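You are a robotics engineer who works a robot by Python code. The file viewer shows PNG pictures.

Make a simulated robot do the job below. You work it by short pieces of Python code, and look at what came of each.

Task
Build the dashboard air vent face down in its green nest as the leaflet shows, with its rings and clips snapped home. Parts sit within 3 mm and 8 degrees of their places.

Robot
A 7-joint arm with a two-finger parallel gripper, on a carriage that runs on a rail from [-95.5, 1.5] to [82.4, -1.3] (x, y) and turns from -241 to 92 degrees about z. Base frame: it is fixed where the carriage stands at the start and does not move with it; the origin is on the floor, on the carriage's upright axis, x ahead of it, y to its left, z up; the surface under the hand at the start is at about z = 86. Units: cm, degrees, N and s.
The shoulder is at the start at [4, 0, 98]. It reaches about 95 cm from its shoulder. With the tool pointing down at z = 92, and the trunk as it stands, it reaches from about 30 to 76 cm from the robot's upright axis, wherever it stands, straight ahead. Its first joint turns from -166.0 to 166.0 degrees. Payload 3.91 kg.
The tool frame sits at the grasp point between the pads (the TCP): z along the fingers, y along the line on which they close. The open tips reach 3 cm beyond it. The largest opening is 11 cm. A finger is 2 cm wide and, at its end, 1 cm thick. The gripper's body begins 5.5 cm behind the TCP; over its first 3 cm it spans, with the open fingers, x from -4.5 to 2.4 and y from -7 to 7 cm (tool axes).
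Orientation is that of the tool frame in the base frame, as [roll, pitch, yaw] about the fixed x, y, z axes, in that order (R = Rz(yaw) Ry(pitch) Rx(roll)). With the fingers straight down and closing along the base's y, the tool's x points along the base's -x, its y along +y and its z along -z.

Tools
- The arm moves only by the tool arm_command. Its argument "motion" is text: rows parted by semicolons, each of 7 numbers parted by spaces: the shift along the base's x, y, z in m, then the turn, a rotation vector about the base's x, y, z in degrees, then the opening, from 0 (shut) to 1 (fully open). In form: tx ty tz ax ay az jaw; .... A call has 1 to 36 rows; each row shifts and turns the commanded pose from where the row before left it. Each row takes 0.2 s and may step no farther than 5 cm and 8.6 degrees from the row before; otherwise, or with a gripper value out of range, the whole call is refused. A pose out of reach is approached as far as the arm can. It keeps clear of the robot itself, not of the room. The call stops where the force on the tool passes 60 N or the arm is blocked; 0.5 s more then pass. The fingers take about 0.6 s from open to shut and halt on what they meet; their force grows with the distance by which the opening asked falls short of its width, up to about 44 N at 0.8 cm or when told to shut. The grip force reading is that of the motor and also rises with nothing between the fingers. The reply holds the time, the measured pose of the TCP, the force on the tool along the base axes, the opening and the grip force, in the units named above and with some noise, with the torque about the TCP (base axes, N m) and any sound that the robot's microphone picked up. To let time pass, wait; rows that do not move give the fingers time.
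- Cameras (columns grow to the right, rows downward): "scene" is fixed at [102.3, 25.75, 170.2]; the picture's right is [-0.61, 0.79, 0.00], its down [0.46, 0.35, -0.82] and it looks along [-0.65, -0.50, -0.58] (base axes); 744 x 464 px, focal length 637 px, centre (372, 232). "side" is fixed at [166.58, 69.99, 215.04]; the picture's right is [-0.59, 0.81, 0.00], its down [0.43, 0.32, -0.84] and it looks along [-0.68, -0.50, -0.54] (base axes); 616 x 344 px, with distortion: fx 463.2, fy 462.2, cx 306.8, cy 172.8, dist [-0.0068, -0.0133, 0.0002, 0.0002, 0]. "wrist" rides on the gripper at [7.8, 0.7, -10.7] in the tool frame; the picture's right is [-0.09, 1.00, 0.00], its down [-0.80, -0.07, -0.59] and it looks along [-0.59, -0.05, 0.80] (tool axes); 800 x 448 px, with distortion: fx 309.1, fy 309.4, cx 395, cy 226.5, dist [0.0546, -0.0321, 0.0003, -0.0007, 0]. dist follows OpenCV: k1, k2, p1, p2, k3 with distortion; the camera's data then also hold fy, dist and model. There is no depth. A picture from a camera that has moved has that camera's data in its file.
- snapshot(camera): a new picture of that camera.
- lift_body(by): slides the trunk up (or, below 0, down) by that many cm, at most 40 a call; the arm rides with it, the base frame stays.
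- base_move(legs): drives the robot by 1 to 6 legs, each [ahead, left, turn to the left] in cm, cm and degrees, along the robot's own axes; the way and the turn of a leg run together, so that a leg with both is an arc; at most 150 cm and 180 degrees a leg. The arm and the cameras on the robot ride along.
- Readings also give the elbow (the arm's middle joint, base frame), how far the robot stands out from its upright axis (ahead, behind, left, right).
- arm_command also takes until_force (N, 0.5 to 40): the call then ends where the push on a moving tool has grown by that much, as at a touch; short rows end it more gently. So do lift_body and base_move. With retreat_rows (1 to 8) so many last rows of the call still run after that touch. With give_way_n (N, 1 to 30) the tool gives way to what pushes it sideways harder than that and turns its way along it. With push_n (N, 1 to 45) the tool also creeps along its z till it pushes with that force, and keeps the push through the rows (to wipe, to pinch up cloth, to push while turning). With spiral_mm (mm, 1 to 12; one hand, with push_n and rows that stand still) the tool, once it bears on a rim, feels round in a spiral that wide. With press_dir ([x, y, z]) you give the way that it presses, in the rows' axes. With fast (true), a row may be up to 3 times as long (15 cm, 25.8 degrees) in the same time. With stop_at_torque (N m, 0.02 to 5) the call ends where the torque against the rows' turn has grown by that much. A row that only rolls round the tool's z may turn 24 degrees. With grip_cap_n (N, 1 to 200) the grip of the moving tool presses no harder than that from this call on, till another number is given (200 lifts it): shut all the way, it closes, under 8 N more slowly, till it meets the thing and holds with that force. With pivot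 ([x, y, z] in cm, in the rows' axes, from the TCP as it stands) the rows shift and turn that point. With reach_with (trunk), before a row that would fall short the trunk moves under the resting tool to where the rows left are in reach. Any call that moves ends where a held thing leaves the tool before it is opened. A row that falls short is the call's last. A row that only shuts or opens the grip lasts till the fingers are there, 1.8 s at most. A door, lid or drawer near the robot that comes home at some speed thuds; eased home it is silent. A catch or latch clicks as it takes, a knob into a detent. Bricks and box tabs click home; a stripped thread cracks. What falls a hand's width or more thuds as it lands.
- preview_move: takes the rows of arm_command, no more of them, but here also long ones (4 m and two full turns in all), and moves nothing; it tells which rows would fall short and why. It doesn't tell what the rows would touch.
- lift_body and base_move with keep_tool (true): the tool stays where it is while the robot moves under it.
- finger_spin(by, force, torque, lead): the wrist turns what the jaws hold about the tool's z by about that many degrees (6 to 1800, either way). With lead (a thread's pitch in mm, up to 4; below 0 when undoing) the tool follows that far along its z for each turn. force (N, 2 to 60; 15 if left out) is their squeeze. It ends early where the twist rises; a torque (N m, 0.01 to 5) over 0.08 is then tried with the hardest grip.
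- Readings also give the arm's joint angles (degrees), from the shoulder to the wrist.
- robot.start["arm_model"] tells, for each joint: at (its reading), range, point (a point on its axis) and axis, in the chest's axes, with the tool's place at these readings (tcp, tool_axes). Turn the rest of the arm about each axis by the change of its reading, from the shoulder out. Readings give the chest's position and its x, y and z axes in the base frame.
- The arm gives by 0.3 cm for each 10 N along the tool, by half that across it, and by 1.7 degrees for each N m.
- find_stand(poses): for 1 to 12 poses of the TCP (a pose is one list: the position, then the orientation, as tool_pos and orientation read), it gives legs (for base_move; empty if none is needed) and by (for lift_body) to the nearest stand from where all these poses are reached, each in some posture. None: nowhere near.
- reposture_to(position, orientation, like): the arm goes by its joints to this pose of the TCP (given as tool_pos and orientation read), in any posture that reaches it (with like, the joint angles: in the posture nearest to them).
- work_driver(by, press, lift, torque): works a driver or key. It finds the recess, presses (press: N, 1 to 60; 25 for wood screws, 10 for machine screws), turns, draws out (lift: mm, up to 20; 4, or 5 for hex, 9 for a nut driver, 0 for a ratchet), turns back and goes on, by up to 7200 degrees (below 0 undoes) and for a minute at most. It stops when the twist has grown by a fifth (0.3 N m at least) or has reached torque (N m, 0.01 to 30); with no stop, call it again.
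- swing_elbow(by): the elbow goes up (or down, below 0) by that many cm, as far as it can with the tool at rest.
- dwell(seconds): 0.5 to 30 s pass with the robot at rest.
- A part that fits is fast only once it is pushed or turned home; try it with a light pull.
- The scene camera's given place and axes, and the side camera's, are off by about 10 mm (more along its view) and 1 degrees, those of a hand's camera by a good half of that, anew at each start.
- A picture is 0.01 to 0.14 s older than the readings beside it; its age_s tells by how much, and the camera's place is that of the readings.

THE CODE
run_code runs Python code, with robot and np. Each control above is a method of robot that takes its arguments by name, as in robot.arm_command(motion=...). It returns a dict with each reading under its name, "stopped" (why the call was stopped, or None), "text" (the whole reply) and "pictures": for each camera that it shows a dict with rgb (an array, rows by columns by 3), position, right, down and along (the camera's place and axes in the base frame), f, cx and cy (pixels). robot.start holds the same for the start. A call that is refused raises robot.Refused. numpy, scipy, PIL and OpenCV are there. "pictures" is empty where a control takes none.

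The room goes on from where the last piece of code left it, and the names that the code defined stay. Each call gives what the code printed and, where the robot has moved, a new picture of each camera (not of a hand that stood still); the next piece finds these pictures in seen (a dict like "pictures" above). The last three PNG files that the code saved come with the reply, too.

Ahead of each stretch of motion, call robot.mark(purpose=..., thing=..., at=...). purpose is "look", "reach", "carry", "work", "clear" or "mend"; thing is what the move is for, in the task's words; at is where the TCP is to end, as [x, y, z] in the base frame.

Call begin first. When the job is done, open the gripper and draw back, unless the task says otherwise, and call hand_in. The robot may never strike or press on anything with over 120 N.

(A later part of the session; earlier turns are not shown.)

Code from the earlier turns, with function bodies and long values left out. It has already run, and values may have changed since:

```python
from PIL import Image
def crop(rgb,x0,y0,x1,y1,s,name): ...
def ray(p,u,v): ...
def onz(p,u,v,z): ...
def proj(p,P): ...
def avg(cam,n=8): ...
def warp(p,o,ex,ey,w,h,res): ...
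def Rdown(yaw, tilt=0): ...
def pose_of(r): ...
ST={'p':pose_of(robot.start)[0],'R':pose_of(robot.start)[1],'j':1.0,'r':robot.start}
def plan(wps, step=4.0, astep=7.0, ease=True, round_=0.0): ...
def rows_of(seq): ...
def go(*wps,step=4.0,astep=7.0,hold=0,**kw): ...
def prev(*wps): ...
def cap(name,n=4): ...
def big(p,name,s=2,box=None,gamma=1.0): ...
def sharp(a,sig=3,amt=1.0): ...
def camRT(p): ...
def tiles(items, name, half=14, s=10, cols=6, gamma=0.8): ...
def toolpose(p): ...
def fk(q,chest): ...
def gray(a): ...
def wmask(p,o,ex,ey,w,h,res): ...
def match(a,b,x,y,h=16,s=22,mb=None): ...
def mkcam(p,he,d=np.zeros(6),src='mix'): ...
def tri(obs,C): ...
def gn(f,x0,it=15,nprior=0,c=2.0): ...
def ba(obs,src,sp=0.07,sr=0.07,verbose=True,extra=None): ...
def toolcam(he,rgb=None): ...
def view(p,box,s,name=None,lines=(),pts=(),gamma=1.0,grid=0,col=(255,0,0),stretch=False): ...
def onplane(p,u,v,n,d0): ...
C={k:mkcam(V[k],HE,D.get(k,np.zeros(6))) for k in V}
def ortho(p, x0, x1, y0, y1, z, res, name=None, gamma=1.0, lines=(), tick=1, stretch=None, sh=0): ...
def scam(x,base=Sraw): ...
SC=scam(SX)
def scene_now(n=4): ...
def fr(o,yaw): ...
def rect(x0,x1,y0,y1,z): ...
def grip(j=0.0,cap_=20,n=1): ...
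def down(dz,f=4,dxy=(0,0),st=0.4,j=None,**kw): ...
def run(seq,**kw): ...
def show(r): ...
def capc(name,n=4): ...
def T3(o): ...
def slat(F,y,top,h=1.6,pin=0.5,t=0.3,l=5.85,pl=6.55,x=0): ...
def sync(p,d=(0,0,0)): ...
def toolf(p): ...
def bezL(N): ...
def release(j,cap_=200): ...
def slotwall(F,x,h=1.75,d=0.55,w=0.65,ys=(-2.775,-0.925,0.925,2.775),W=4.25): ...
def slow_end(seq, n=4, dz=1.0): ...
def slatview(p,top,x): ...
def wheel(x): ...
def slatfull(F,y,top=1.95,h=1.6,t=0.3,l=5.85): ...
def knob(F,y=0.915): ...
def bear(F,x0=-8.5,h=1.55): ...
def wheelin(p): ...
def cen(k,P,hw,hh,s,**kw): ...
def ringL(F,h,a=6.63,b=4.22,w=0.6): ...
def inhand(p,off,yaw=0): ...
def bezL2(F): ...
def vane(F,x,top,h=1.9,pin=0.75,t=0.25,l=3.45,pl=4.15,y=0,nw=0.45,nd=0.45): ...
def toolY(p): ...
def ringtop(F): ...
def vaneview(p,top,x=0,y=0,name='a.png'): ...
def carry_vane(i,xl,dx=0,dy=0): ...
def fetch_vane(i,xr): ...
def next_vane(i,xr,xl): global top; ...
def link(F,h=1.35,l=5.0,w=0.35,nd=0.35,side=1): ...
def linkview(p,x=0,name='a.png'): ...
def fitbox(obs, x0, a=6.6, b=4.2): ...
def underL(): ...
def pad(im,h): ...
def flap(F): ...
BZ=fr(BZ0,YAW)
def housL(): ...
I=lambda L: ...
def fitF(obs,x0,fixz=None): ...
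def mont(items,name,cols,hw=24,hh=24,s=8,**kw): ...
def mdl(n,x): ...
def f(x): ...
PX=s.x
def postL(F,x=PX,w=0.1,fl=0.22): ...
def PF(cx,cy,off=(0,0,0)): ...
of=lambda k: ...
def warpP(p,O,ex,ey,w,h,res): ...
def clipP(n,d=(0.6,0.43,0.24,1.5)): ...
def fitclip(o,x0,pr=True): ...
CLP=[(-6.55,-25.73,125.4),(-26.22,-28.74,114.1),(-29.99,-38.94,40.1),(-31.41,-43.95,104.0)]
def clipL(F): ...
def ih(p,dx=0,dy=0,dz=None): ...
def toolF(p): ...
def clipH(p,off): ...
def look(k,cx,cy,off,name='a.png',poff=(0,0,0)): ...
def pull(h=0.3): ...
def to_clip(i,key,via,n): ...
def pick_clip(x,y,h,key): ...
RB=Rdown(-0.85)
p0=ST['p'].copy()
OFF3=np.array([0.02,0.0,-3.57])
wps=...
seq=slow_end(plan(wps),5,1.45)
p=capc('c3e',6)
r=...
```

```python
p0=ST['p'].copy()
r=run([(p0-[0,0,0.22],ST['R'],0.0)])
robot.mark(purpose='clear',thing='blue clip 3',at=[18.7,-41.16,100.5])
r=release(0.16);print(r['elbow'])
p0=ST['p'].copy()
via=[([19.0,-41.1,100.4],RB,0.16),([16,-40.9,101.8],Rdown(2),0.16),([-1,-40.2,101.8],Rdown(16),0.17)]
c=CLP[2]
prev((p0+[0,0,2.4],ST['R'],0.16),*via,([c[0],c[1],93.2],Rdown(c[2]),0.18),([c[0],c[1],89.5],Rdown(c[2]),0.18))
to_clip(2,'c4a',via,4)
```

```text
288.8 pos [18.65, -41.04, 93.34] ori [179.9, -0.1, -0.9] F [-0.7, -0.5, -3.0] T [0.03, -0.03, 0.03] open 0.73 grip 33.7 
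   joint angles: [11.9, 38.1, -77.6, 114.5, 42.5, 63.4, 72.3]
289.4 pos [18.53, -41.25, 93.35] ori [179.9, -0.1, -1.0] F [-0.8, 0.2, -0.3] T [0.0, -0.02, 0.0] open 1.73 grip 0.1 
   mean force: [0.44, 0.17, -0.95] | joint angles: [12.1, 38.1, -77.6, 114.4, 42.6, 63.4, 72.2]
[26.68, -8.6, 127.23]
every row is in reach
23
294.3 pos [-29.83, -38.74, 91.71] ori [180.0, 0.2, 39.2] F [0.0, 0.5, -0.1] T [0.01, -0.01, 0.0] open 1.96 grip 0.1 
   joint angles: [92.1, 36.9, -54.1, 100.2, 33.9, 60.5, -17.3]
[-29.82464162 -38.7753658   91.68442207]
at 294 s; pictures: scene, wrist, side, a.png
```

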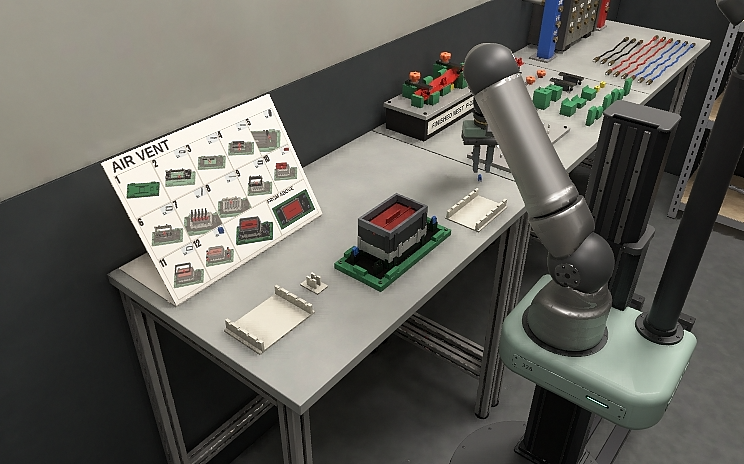

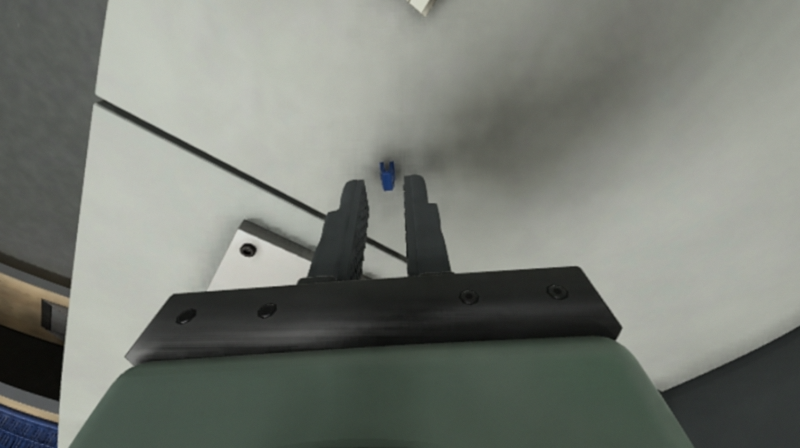

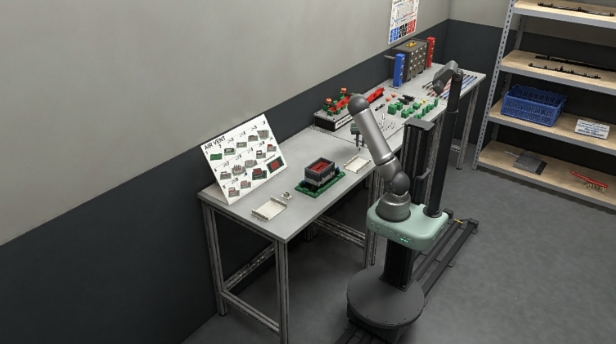

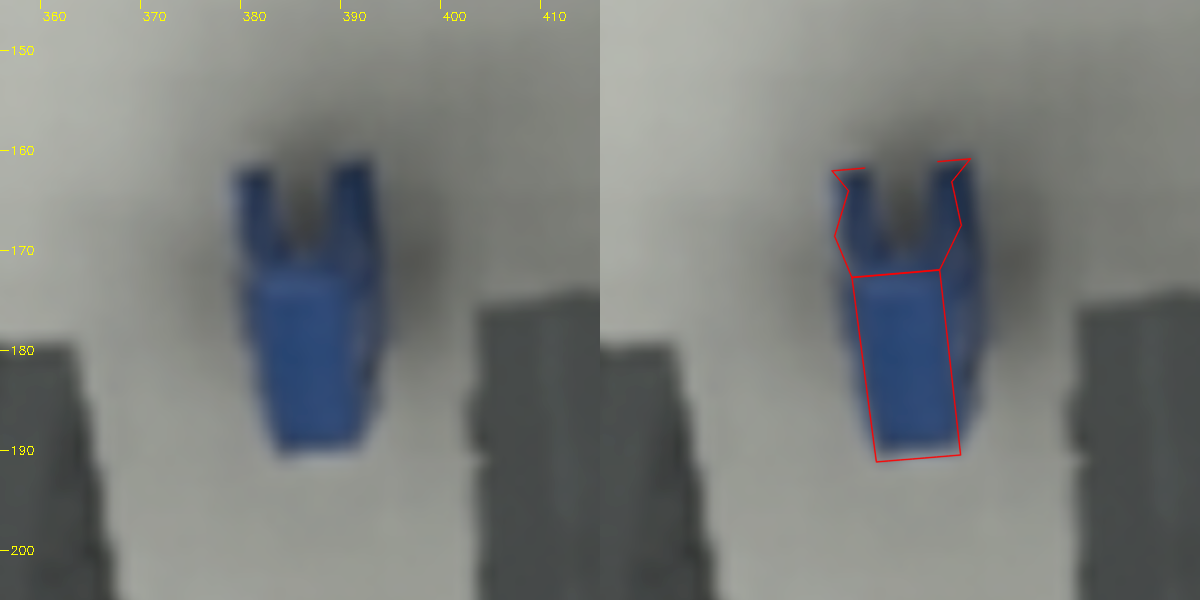

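```python
OFF4=pick_clip(-29.83,-38.80,39.2,'c4b')
k='c3c';c=PF(8.92,3.0)([0,0,2.5]);poff=(-0.08,-0.19,0)
a=cen(k,c,34,34,8,grid=10,gamma=0.6,stretch=(0,110));b=cen(k,c,34,34,8,gamma=0.6,stretch=(0,110),lines=postL(PF(8.92,3.0,poff))+[PF(8.92,3.0,poff)(rect(-PX[0],PX[0],-PX[1],PX[1],PX[5]))])
Image.fromarray(np.hstack([a,b])).save('b.png')
P3=PF(8.92,3.0,(-0.13,-0.17,0))([0,0,3.2]);print(P3)
p0=ST['p'].copy()
wps=[(p0+[0,0,2.8],Rdown(39.2),0),([-25,-38.5,96],Rdown(35),0),([-2,-36.6,102],Rdown(15),0),([16,-35.4,102],Rdown(2),0),([19.1,P3[1],100.6],RB,0),([P3[0]-0.03,P3[1],96.1],RB,0)]
prev(*wps,([P3[0],P3[1],92.8],RB,0))
```

```text
295.8 pos [-29.93, -38.93, 89.48] ori [180.0, 0.2, 39.2] F [0.3, -0.2, -0.9] T [-0.02, -0.03, 0.01] open 1.61 grip 0.0 
   joint angles: [93.2, 38.7, -52.4, 101.2, 35.6, 58.2, -18.4]
296.7 pos [-29.92, -38.94, 89.49] ori [180.0, 0.2, 39.2] F [0.2, 0.1, -0.2] T [0.0, -0.03, -0.04] open 0.74 grip 34.7 
   mean force: [0.1, 0.16, -0.27] | joint angles: [93.2, 38.7, -52.4, 101.2, 35.6, 58.2, -18.4]
[-29.95031536 -38.98958642  89.42136607]
[ 18.7335227  -35.17265613  90.6       ]
every row is in reach
at 297 s; pictures: scene, wrist, side, a.png, b.png
```

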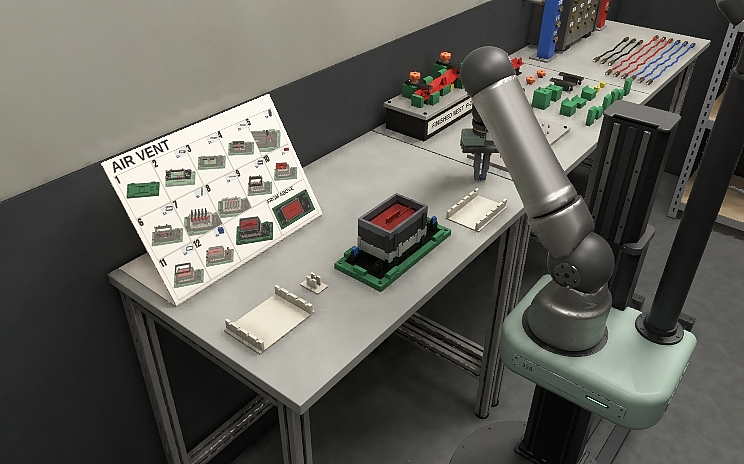

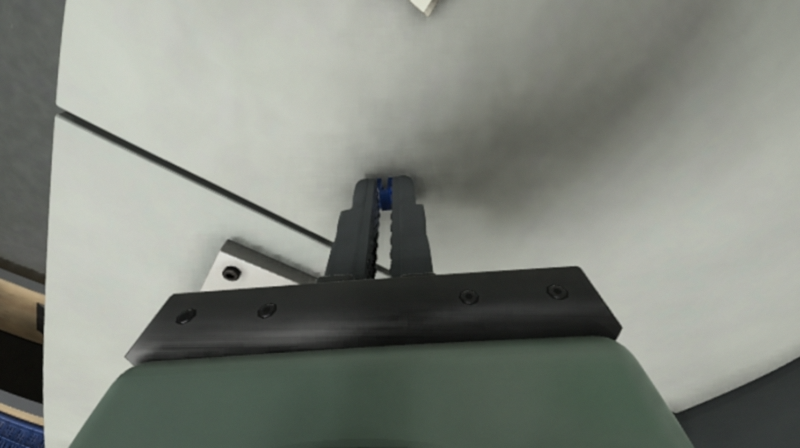

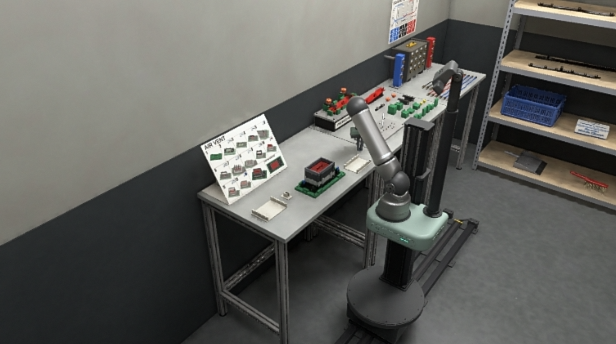

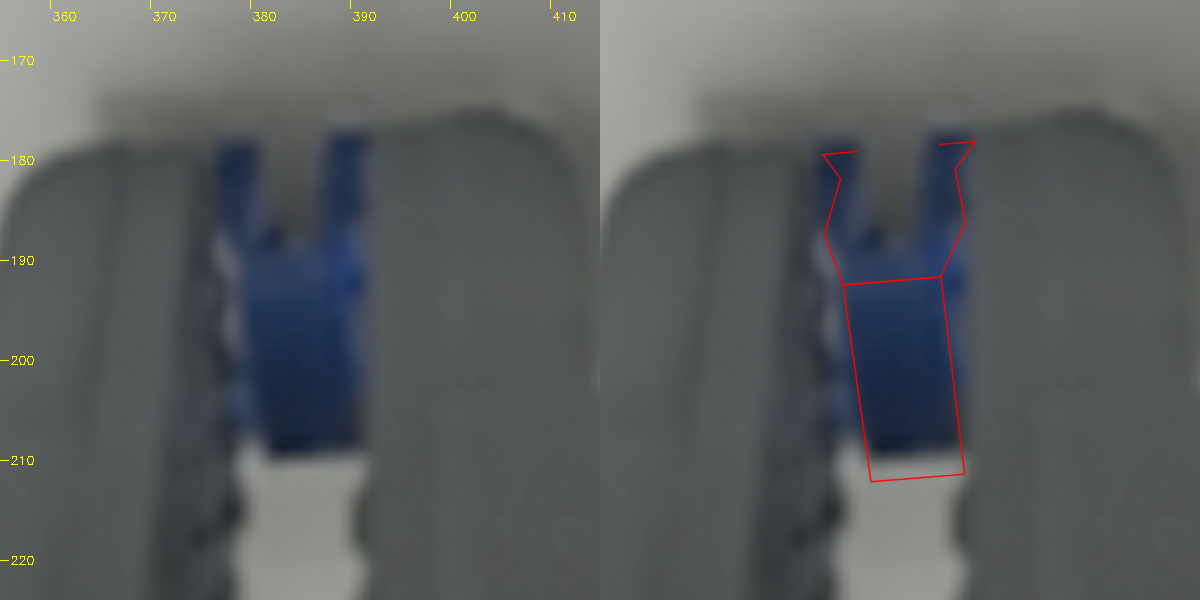

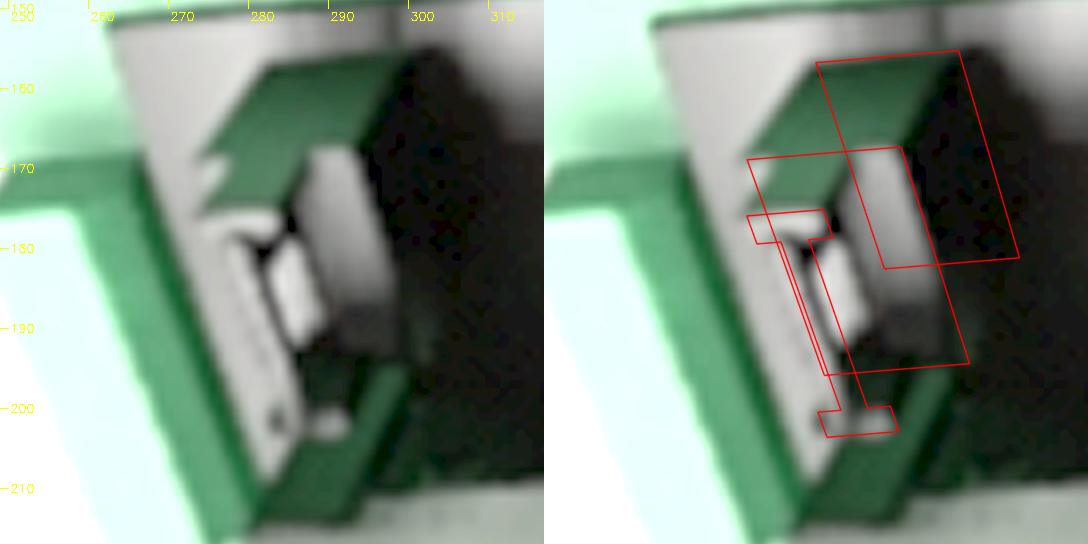

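```python
OFF4=np.array([0.08,0.01,-3.45])
robot.mark(purpose='carry',thing='blue clip 4',at=[18.66,-35.16,93.05])
wps[-1]=([18.66,-35.16,95.95],RB,0)
seq=slow_end(plan(wps),5,1.45);print(len(seq))
r=run(seq)
p=capc('c4c',8);print(p['T'])
look('c4c',8.92,3.0,OFF4,poff=(-0.08,-0.17,0))
```

```text
23
301.7 pos [18.75, -35.19, 94.41] ori [-179.9, 0.0, -0.9] F [-0.3, -0.9, 0.5] T [0.02, 0.02, 0.01] open 0.73 grip 34.5 
   joint angles: [-2.7, 38.1, -90.2, 123.5, 43.1, 64.5, 71.1]
[ 18.63267122 -35.21706458  94.4325156 ]
clip [ 18.71 -35.21  90.98] post [ 18.78 -35.17  90.6 ]
at 302 s; pictures: scene, wrist, side, a.png
```

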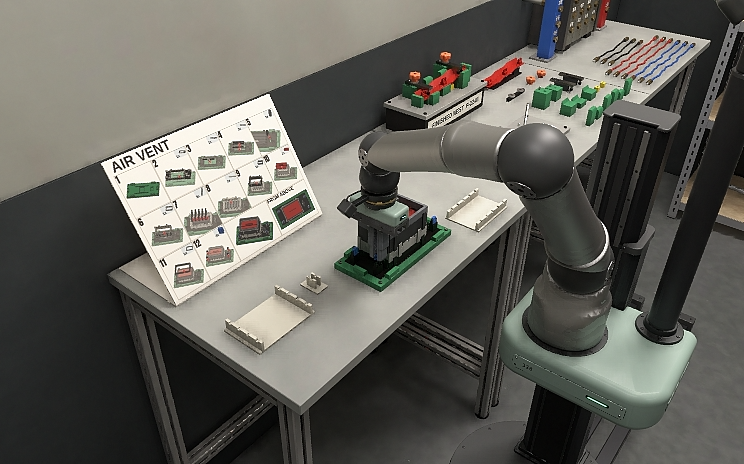

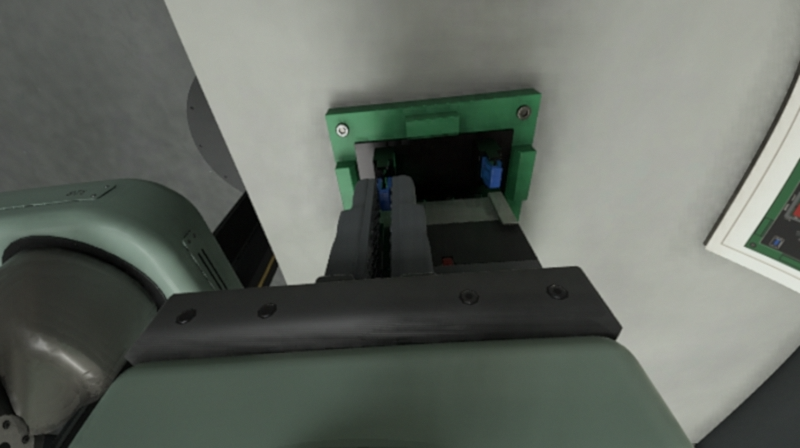

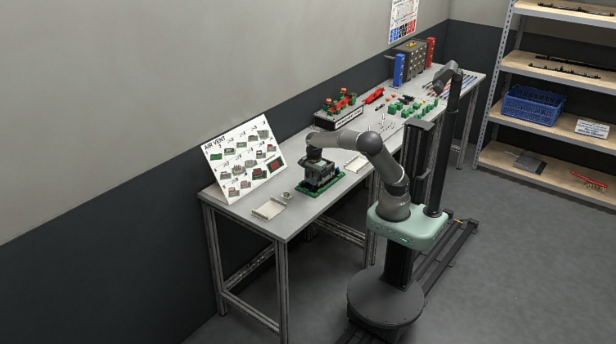

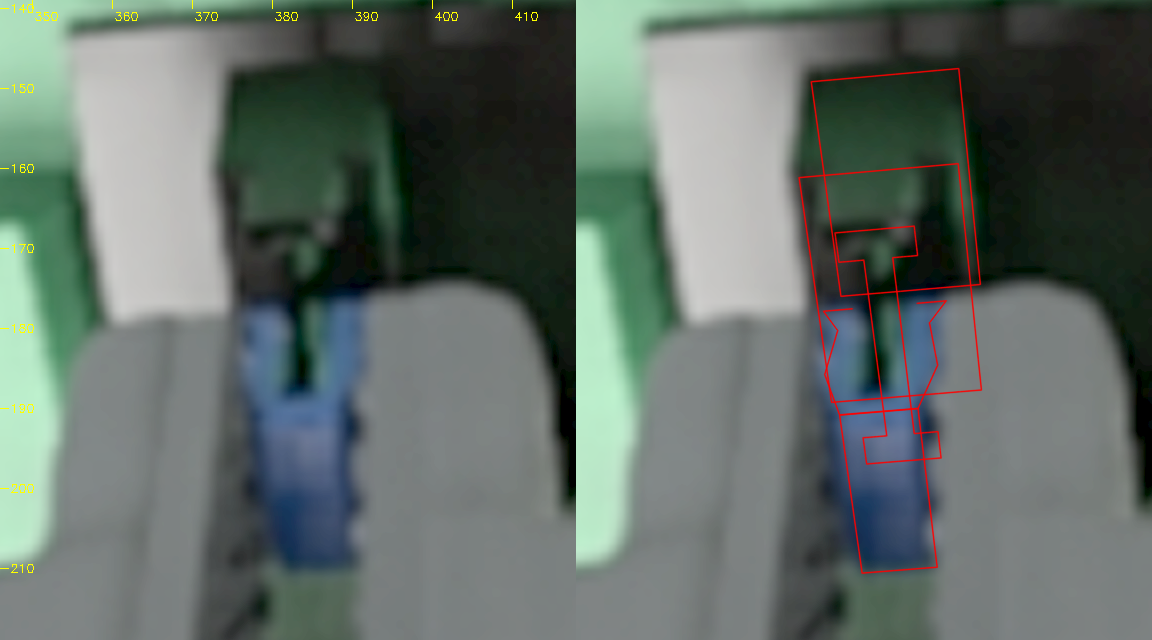

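```python
r=down(1.7,3.5,(0.06,0.0),st=0.14)
p=capc('c4d',6);print(p['T'],ST['p'])
look('c4d',8.92,3.0,OFF4,poff=(-0.04,-0.12,0))
```

```text
304.4 pos [18.79, -35.26, 93.22] ori [-179.9, -0.1, -0.9] F [1.5, 0.8, 0.7] T [0.03, -0.02, -0.02] open 0.73 grip 34.1 STOP
   joint angles: [-1.5, 38.5, -88.3, 124.4, 44.4, 62.9, 70.4] | stopped in row 11: the force on the tool changed by as much as was asked; the commanded pose now lies on the r
[ 18.63040014 -35.25363156  93.19884436] [ 18.72 -35.16  93.22]
clip [ 18.72 -35.24  89.75] post [ 18.82 -35.12  90.6 ]
at 304 s; pictures: scene, wrist, side, a.png
```

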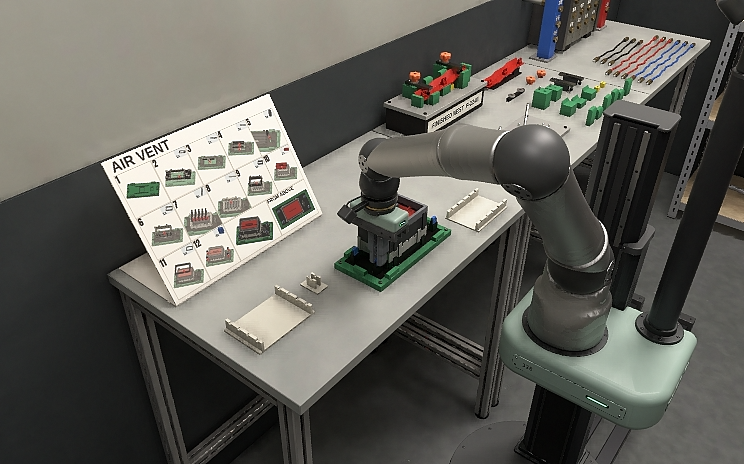

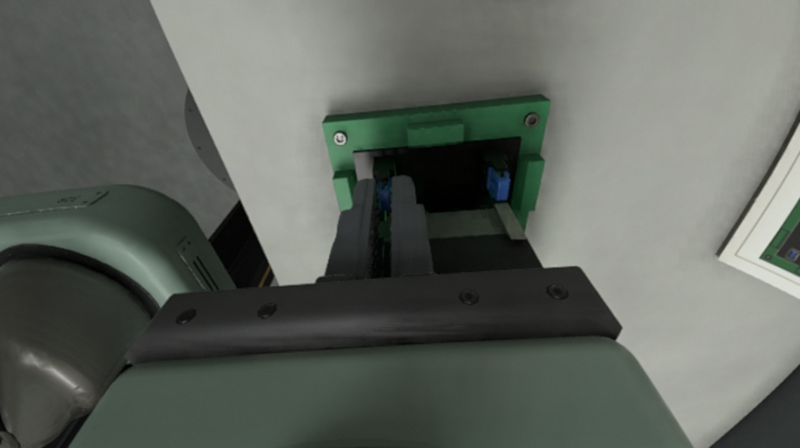

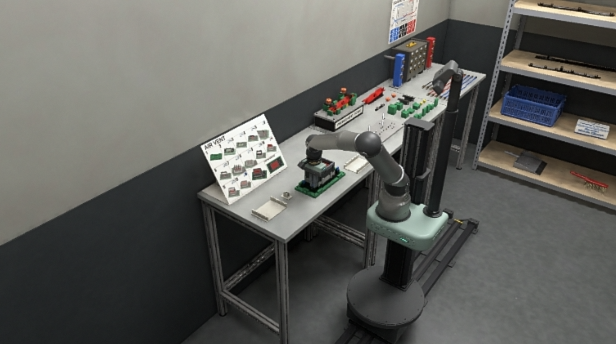

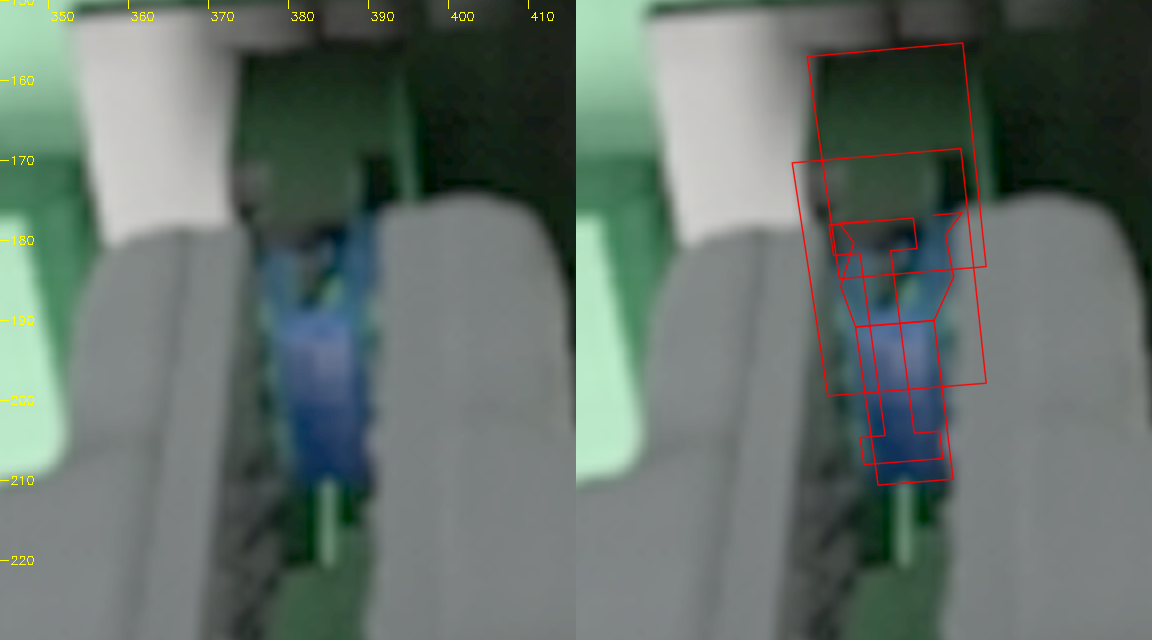

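```python
robot.mark(purpose='work',thing='blue clip 4',at=[18.75,-35.13,93.0])
r=down(1.1,16,(0.03,0.03),st=0.15)
p=capc('c4e',6);print(p['T'],ST['p'])
look('c4e',8.92,3.0,OFF4,poff=(-0.06,-0.15,0))
if 'snap' in r['text']:
    r=pull(0.25)
```

```text
306.2 pos [18.79, -35.15, 93.07] ori [-179.9, -0.1, -0.9] F [0.1, 0.0, -0.7] T [0.02, 0.02, -0.01] open 0.73 grip 34.1 STOP
   joint angles: [-1.6, 38.5, -88.1, 124.5, 44.4, 62.7, 70.5] | heard: snap | stopped in row 6: the force on the tool changed by as much as was asked; the commanded pose now lies on the ro
[ 18.68000248 -35.16998164  93.01903847] [ 18.75 -35.13  93.07]
clip [ 18.76 -35.16  89.57] post [ 18.8  -35.15  90.6 ]
307.3 pos [18.75, -35.12, 93.19] ori [180.0, -0.1, -0.9] F [0.8, 0.6, -3.0] T [0.0, -0.02, -0.02] open 0.73 grip 34.0 
   mean force: [0.21, -0.07, -2.68] | joint angles: [-1.9, 38.4, -88.5, 124.4, 44.2, 62.9, 70.6]
at 307 s; pictures: scene, wrist, side, a.png
```

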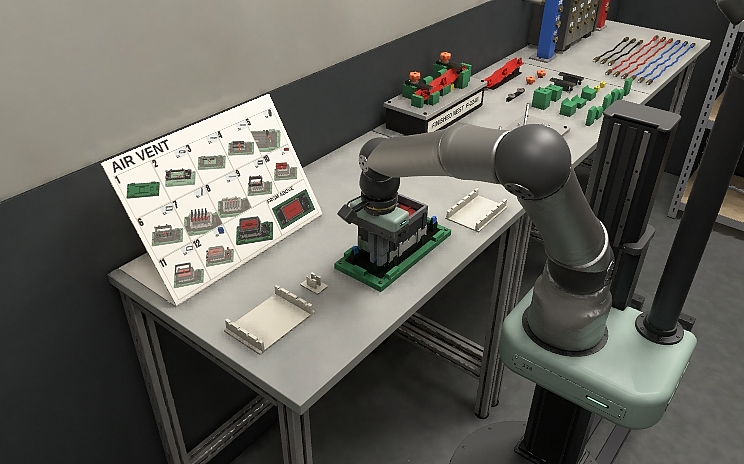

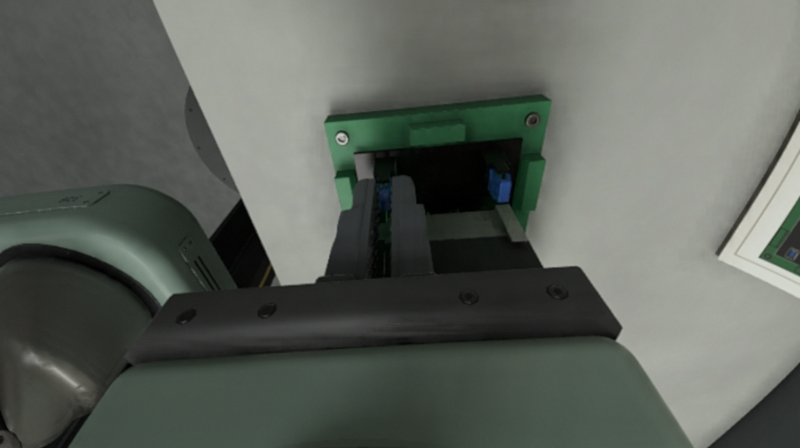

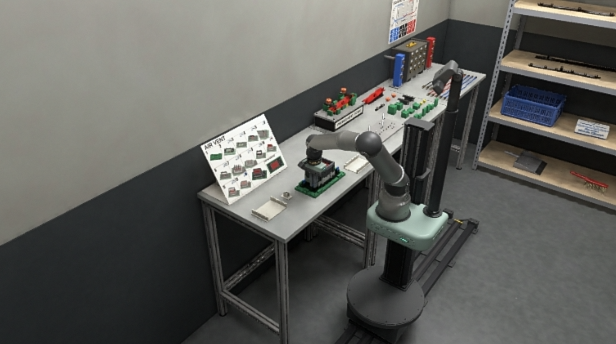

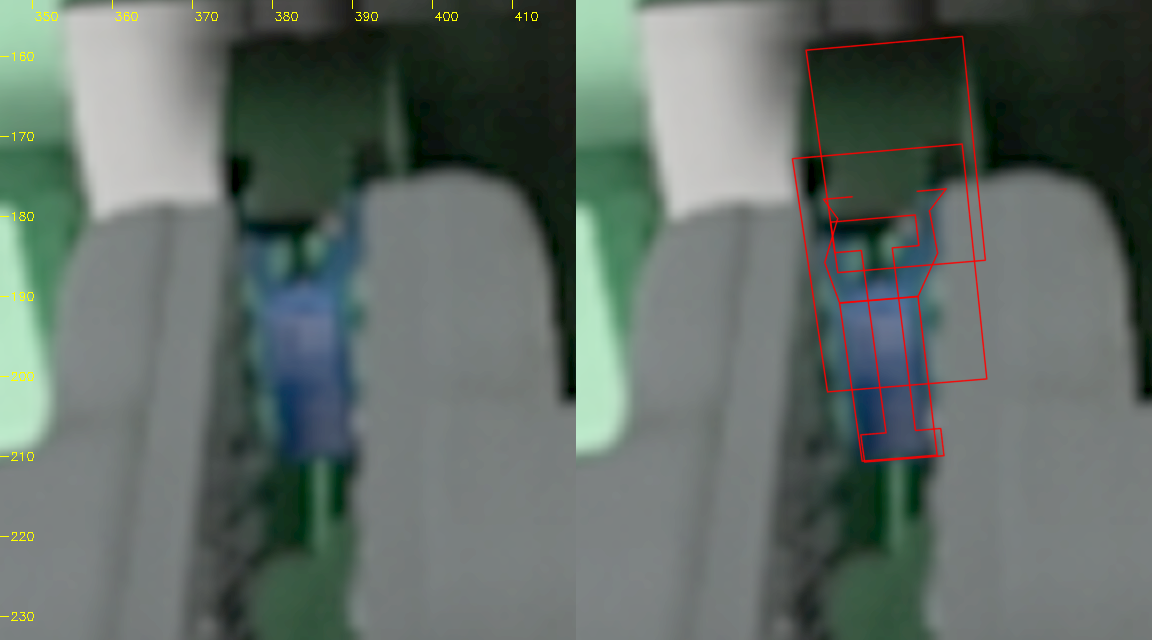

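```python
p0=ST['p'].copy()
r=run([(p0-[0,0,0.22],ST['R'],0.0)])
robot.mark(purpose='clear',thing='air vent',at=[15,-37.5,111])
r=release(0.16)
p0=ST['p'].copy()
wps=[(p0+[0,0,2.4],RB,0.16),([19.0,-35.2,100.6],RB,0.3),([15,-37.5,111],RB,1.0)]
prev(*wps)
r=go(*wps,hold=1)
p=capc('end',8);print(p['T'])
sc=scene_now(8);C['scE']=sc
view(p,(290,0,490,270),4,'a.png',gamma=0.65)
view(sc,(325,180,465,300),8,'b.png',gamma=0.65)
```

```text
307.9 pos [18.74, -35.02, 93.08] ori [180.0, 0.0, -0.9] F [-0.1, 0.5, -2.5] T [-0.01, 0.01, 0.02] open 0.73 grip 34.5 
   joint angles: [-1.6, 38.5, -88.2, 124.5, 44.4, 62.6, 70.5]
308.4 pos [18.89, -35.18, 93.19] ori [180.0, -0.1, -0.9] F [0.6, -0.3, -0.8] T [0.03, -0.01, 0.0] open 1.76 grip 0.1 
   mean force: [0.35, 0.32, -1.04] | joint angles: [-1.7, 38.4, -88.3, 124.5, 44.3, 62.7, 70.6]
every row is in reach
310.4 pos [14.87, -37.42, 111.02] ori [-179.9, 0.2, -0.6] F [-0.5, -0.1, 0.3] T [-0.02, -0.02, 0.0] open 10.98 grip 0.0 
   joint angles: [-4.7, 30.4, -104.8, 104.2, 29.2, 85.1, 75.6]
[ 14.78238613 -37.45384147 110.99524967]
at 310 s; pictures: scene, wrist, side, a.png, b.png
```

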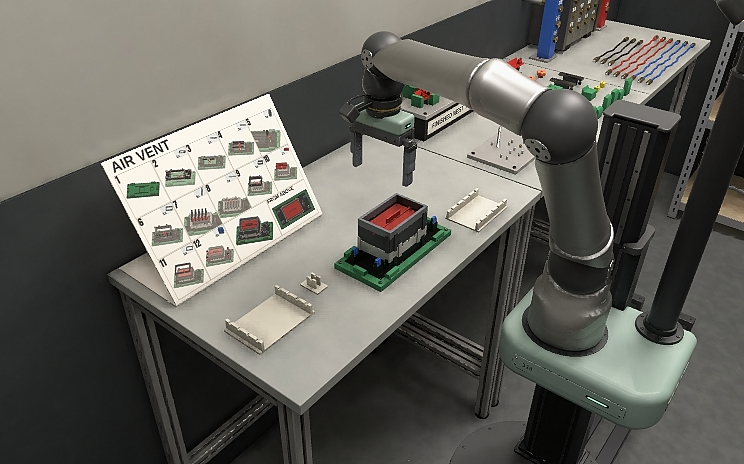

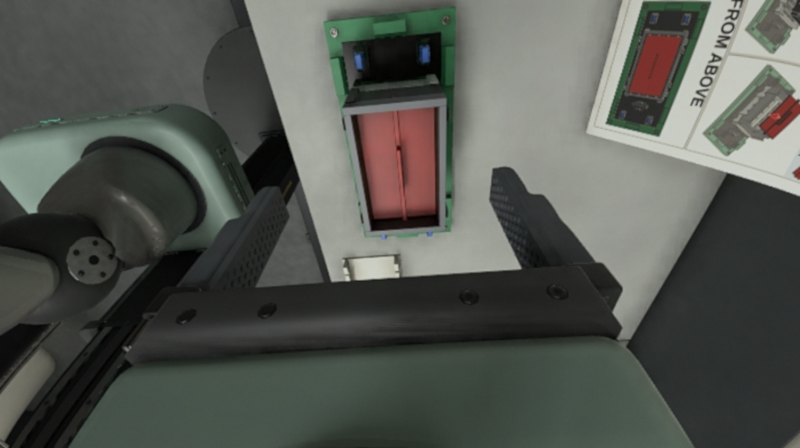

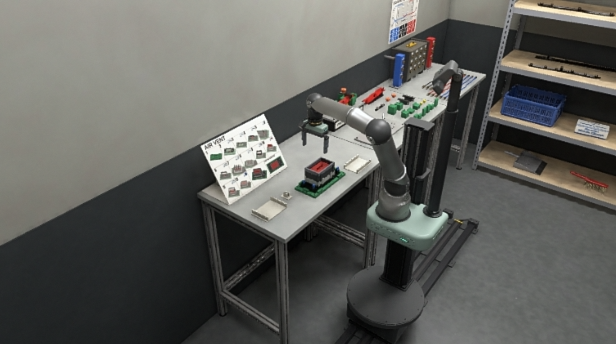

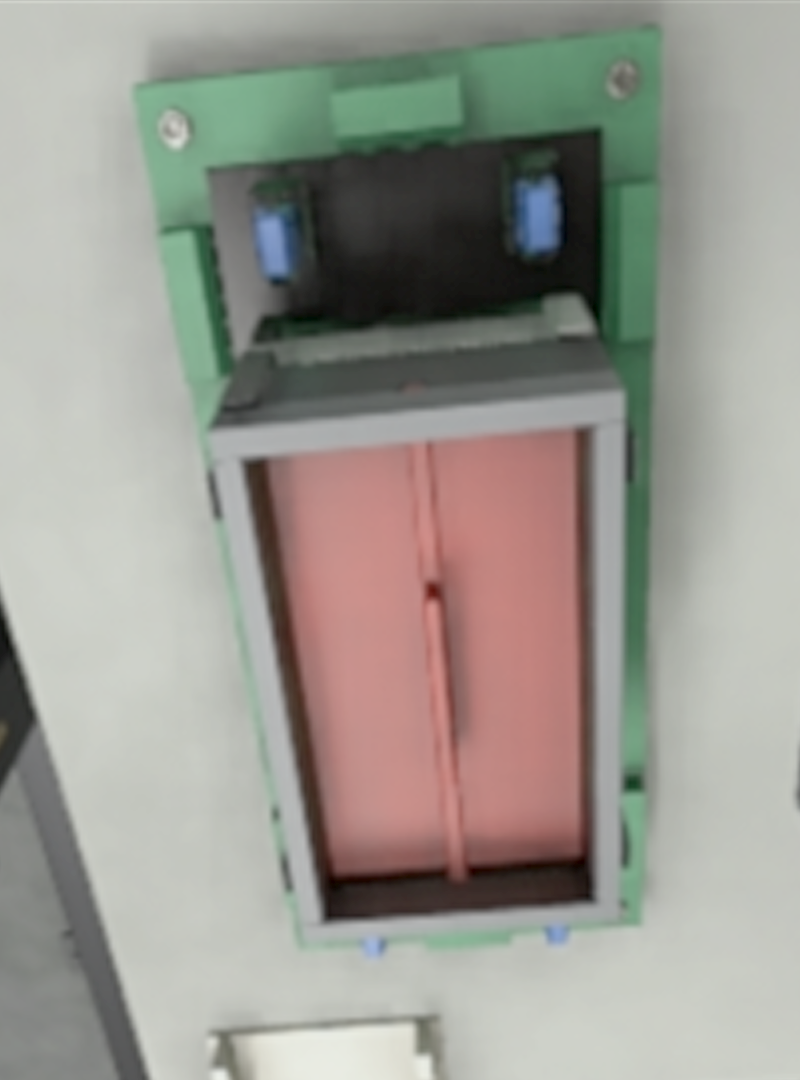

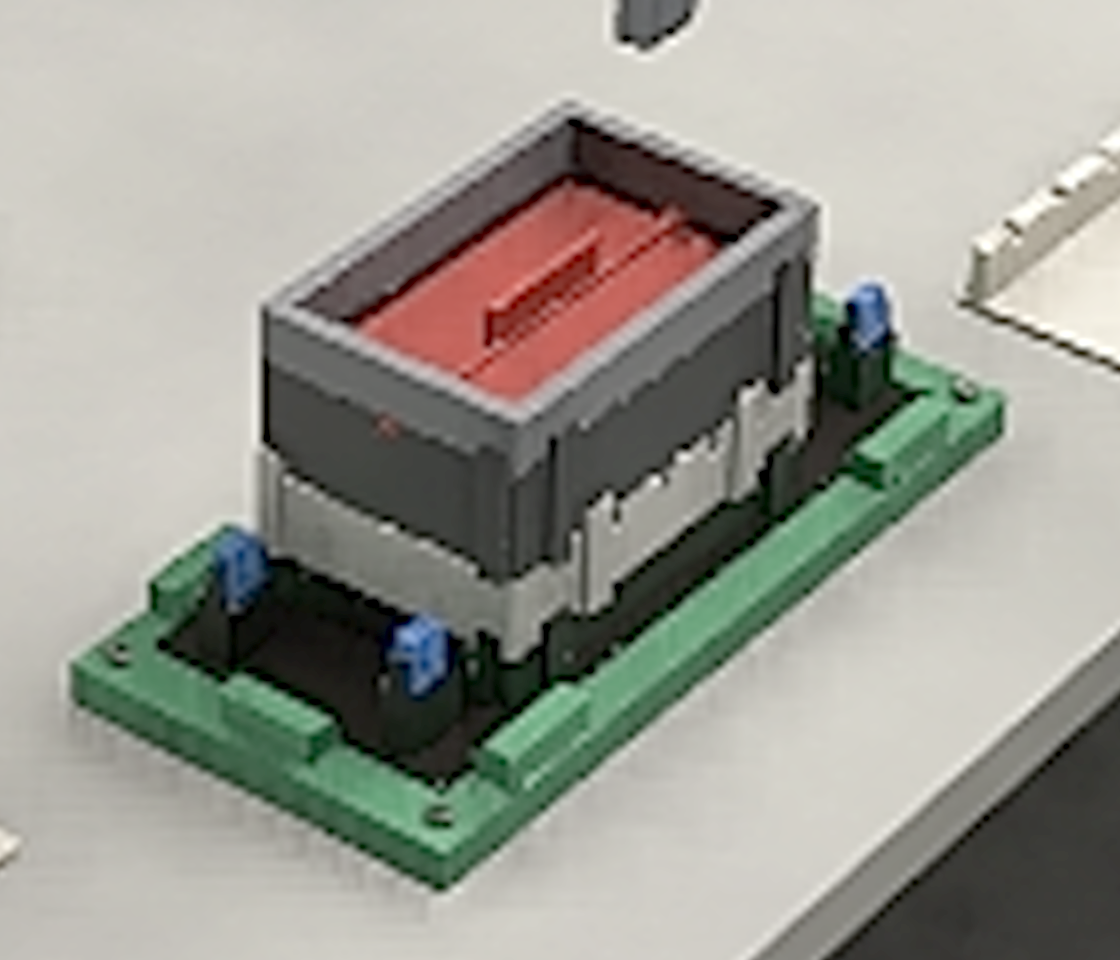

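```python
p=C['end']
# flap corners in the hand picture and in the scene picture
a=view(p,(335,85,460,245),7,None,gamma=0.7,lines=[BZ(rect(-5.8,5.8,-3.35,3.35,7.2)),BZ(rect(-6.6,6.6,-4.2,4.2,9.2))])
Image.fromarray(a).save('a.png')
ortho(p,12,26,-46,-30,87.75,60,'b.png',gamma=0.6)
s0=SC['rgb'].astype(float);s1=sc['rgb'].astype(float)
Image.fromarray(np.vstack([view(SC,(180,20,720,380),2),view(sc,(180,20,720,380),2)])).save('c.png')
for nm,uv,z in [('bez +x+y',(290+207/4,168/4),87.75),('bez +x-y',(290+601/4,128/4),87.75),('nest +x+y',(290+135/4,85/4),87.4),('nest +x-y',(290+660/4,27/4),87.4)]: print(nm,onz(p,*uv,z).round(2))
```

```text
bez +x+y [ 20.12 -33.35  87.75]
bez +x-y [ 19.95 -42.83  87.75]
nest +x+y [ 21.89 -31.97  87.4 ]
nest +x-y [ 21.72 -44.25  87.4 ]
at 310 s; pictures: a.png, b.png, c.png
```

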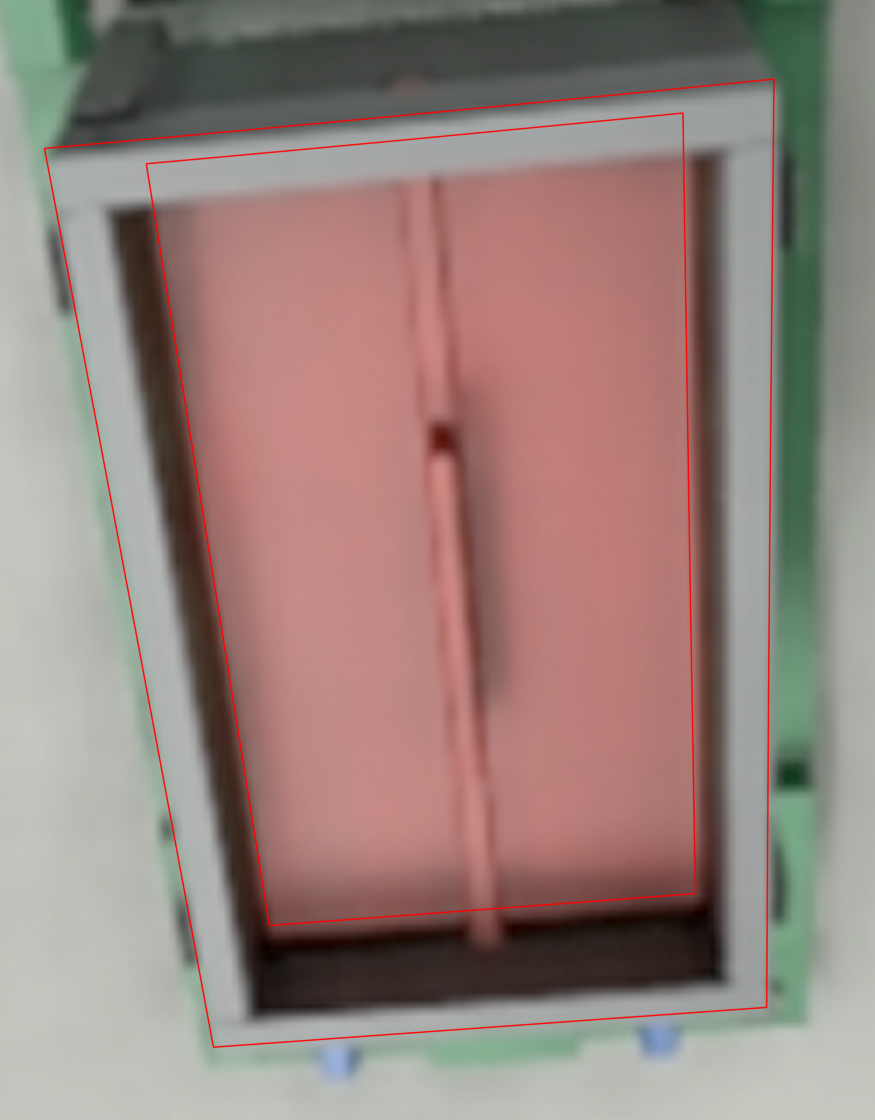

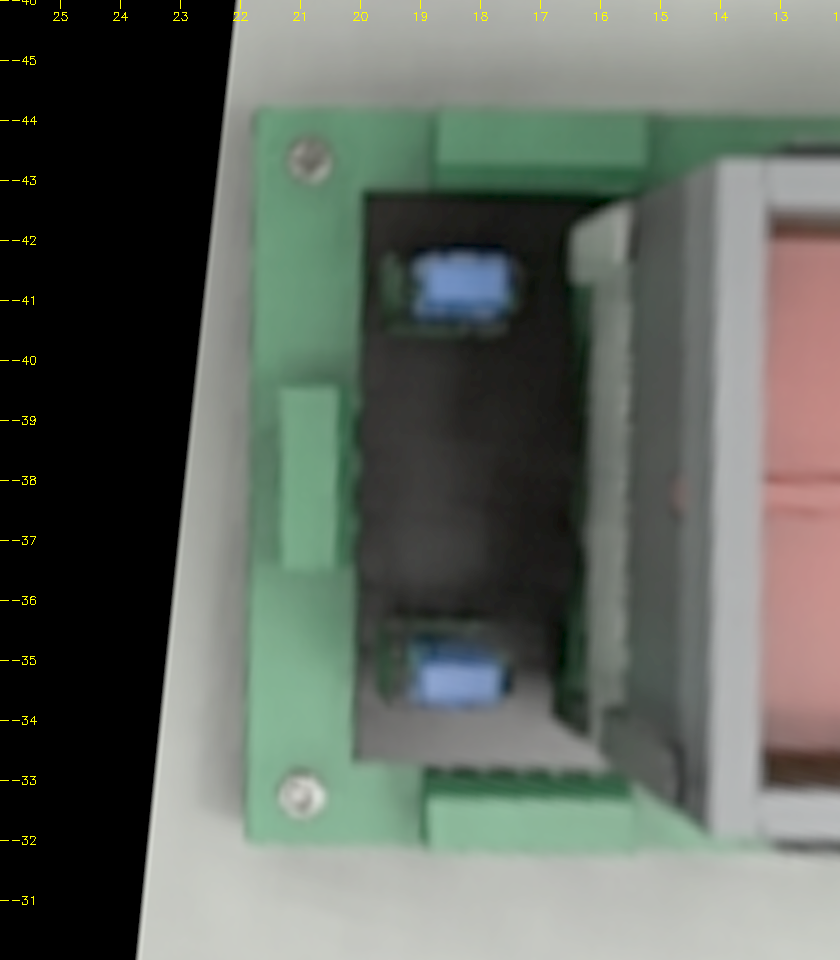

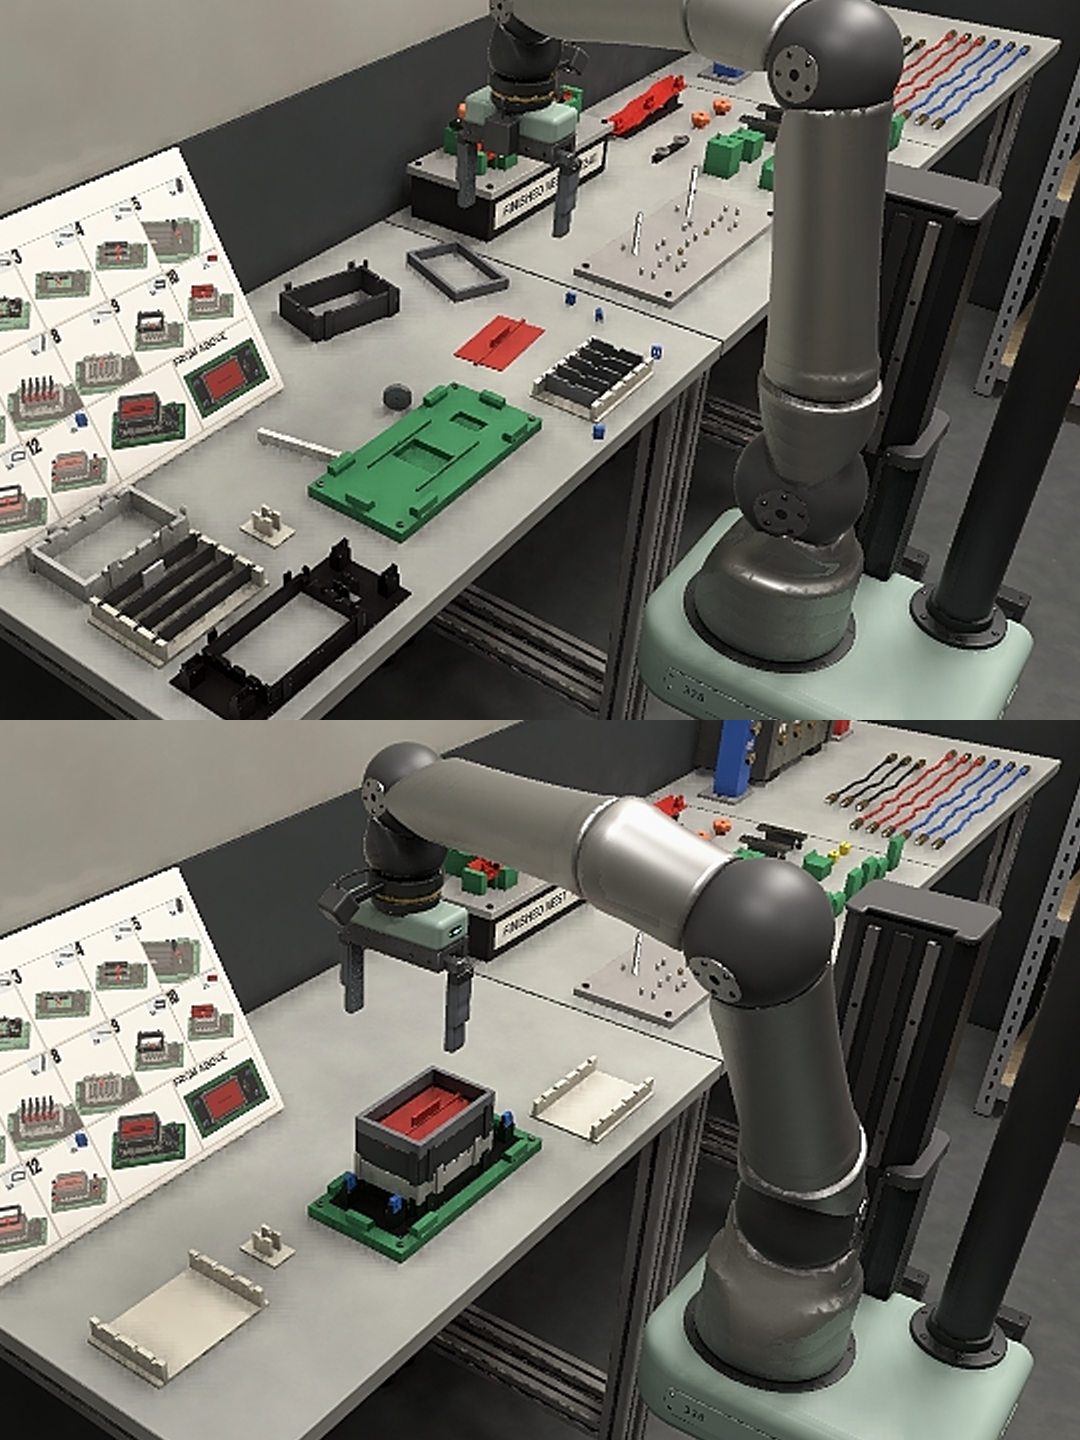

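Request:
hand_in()

```text
Handed in.
```

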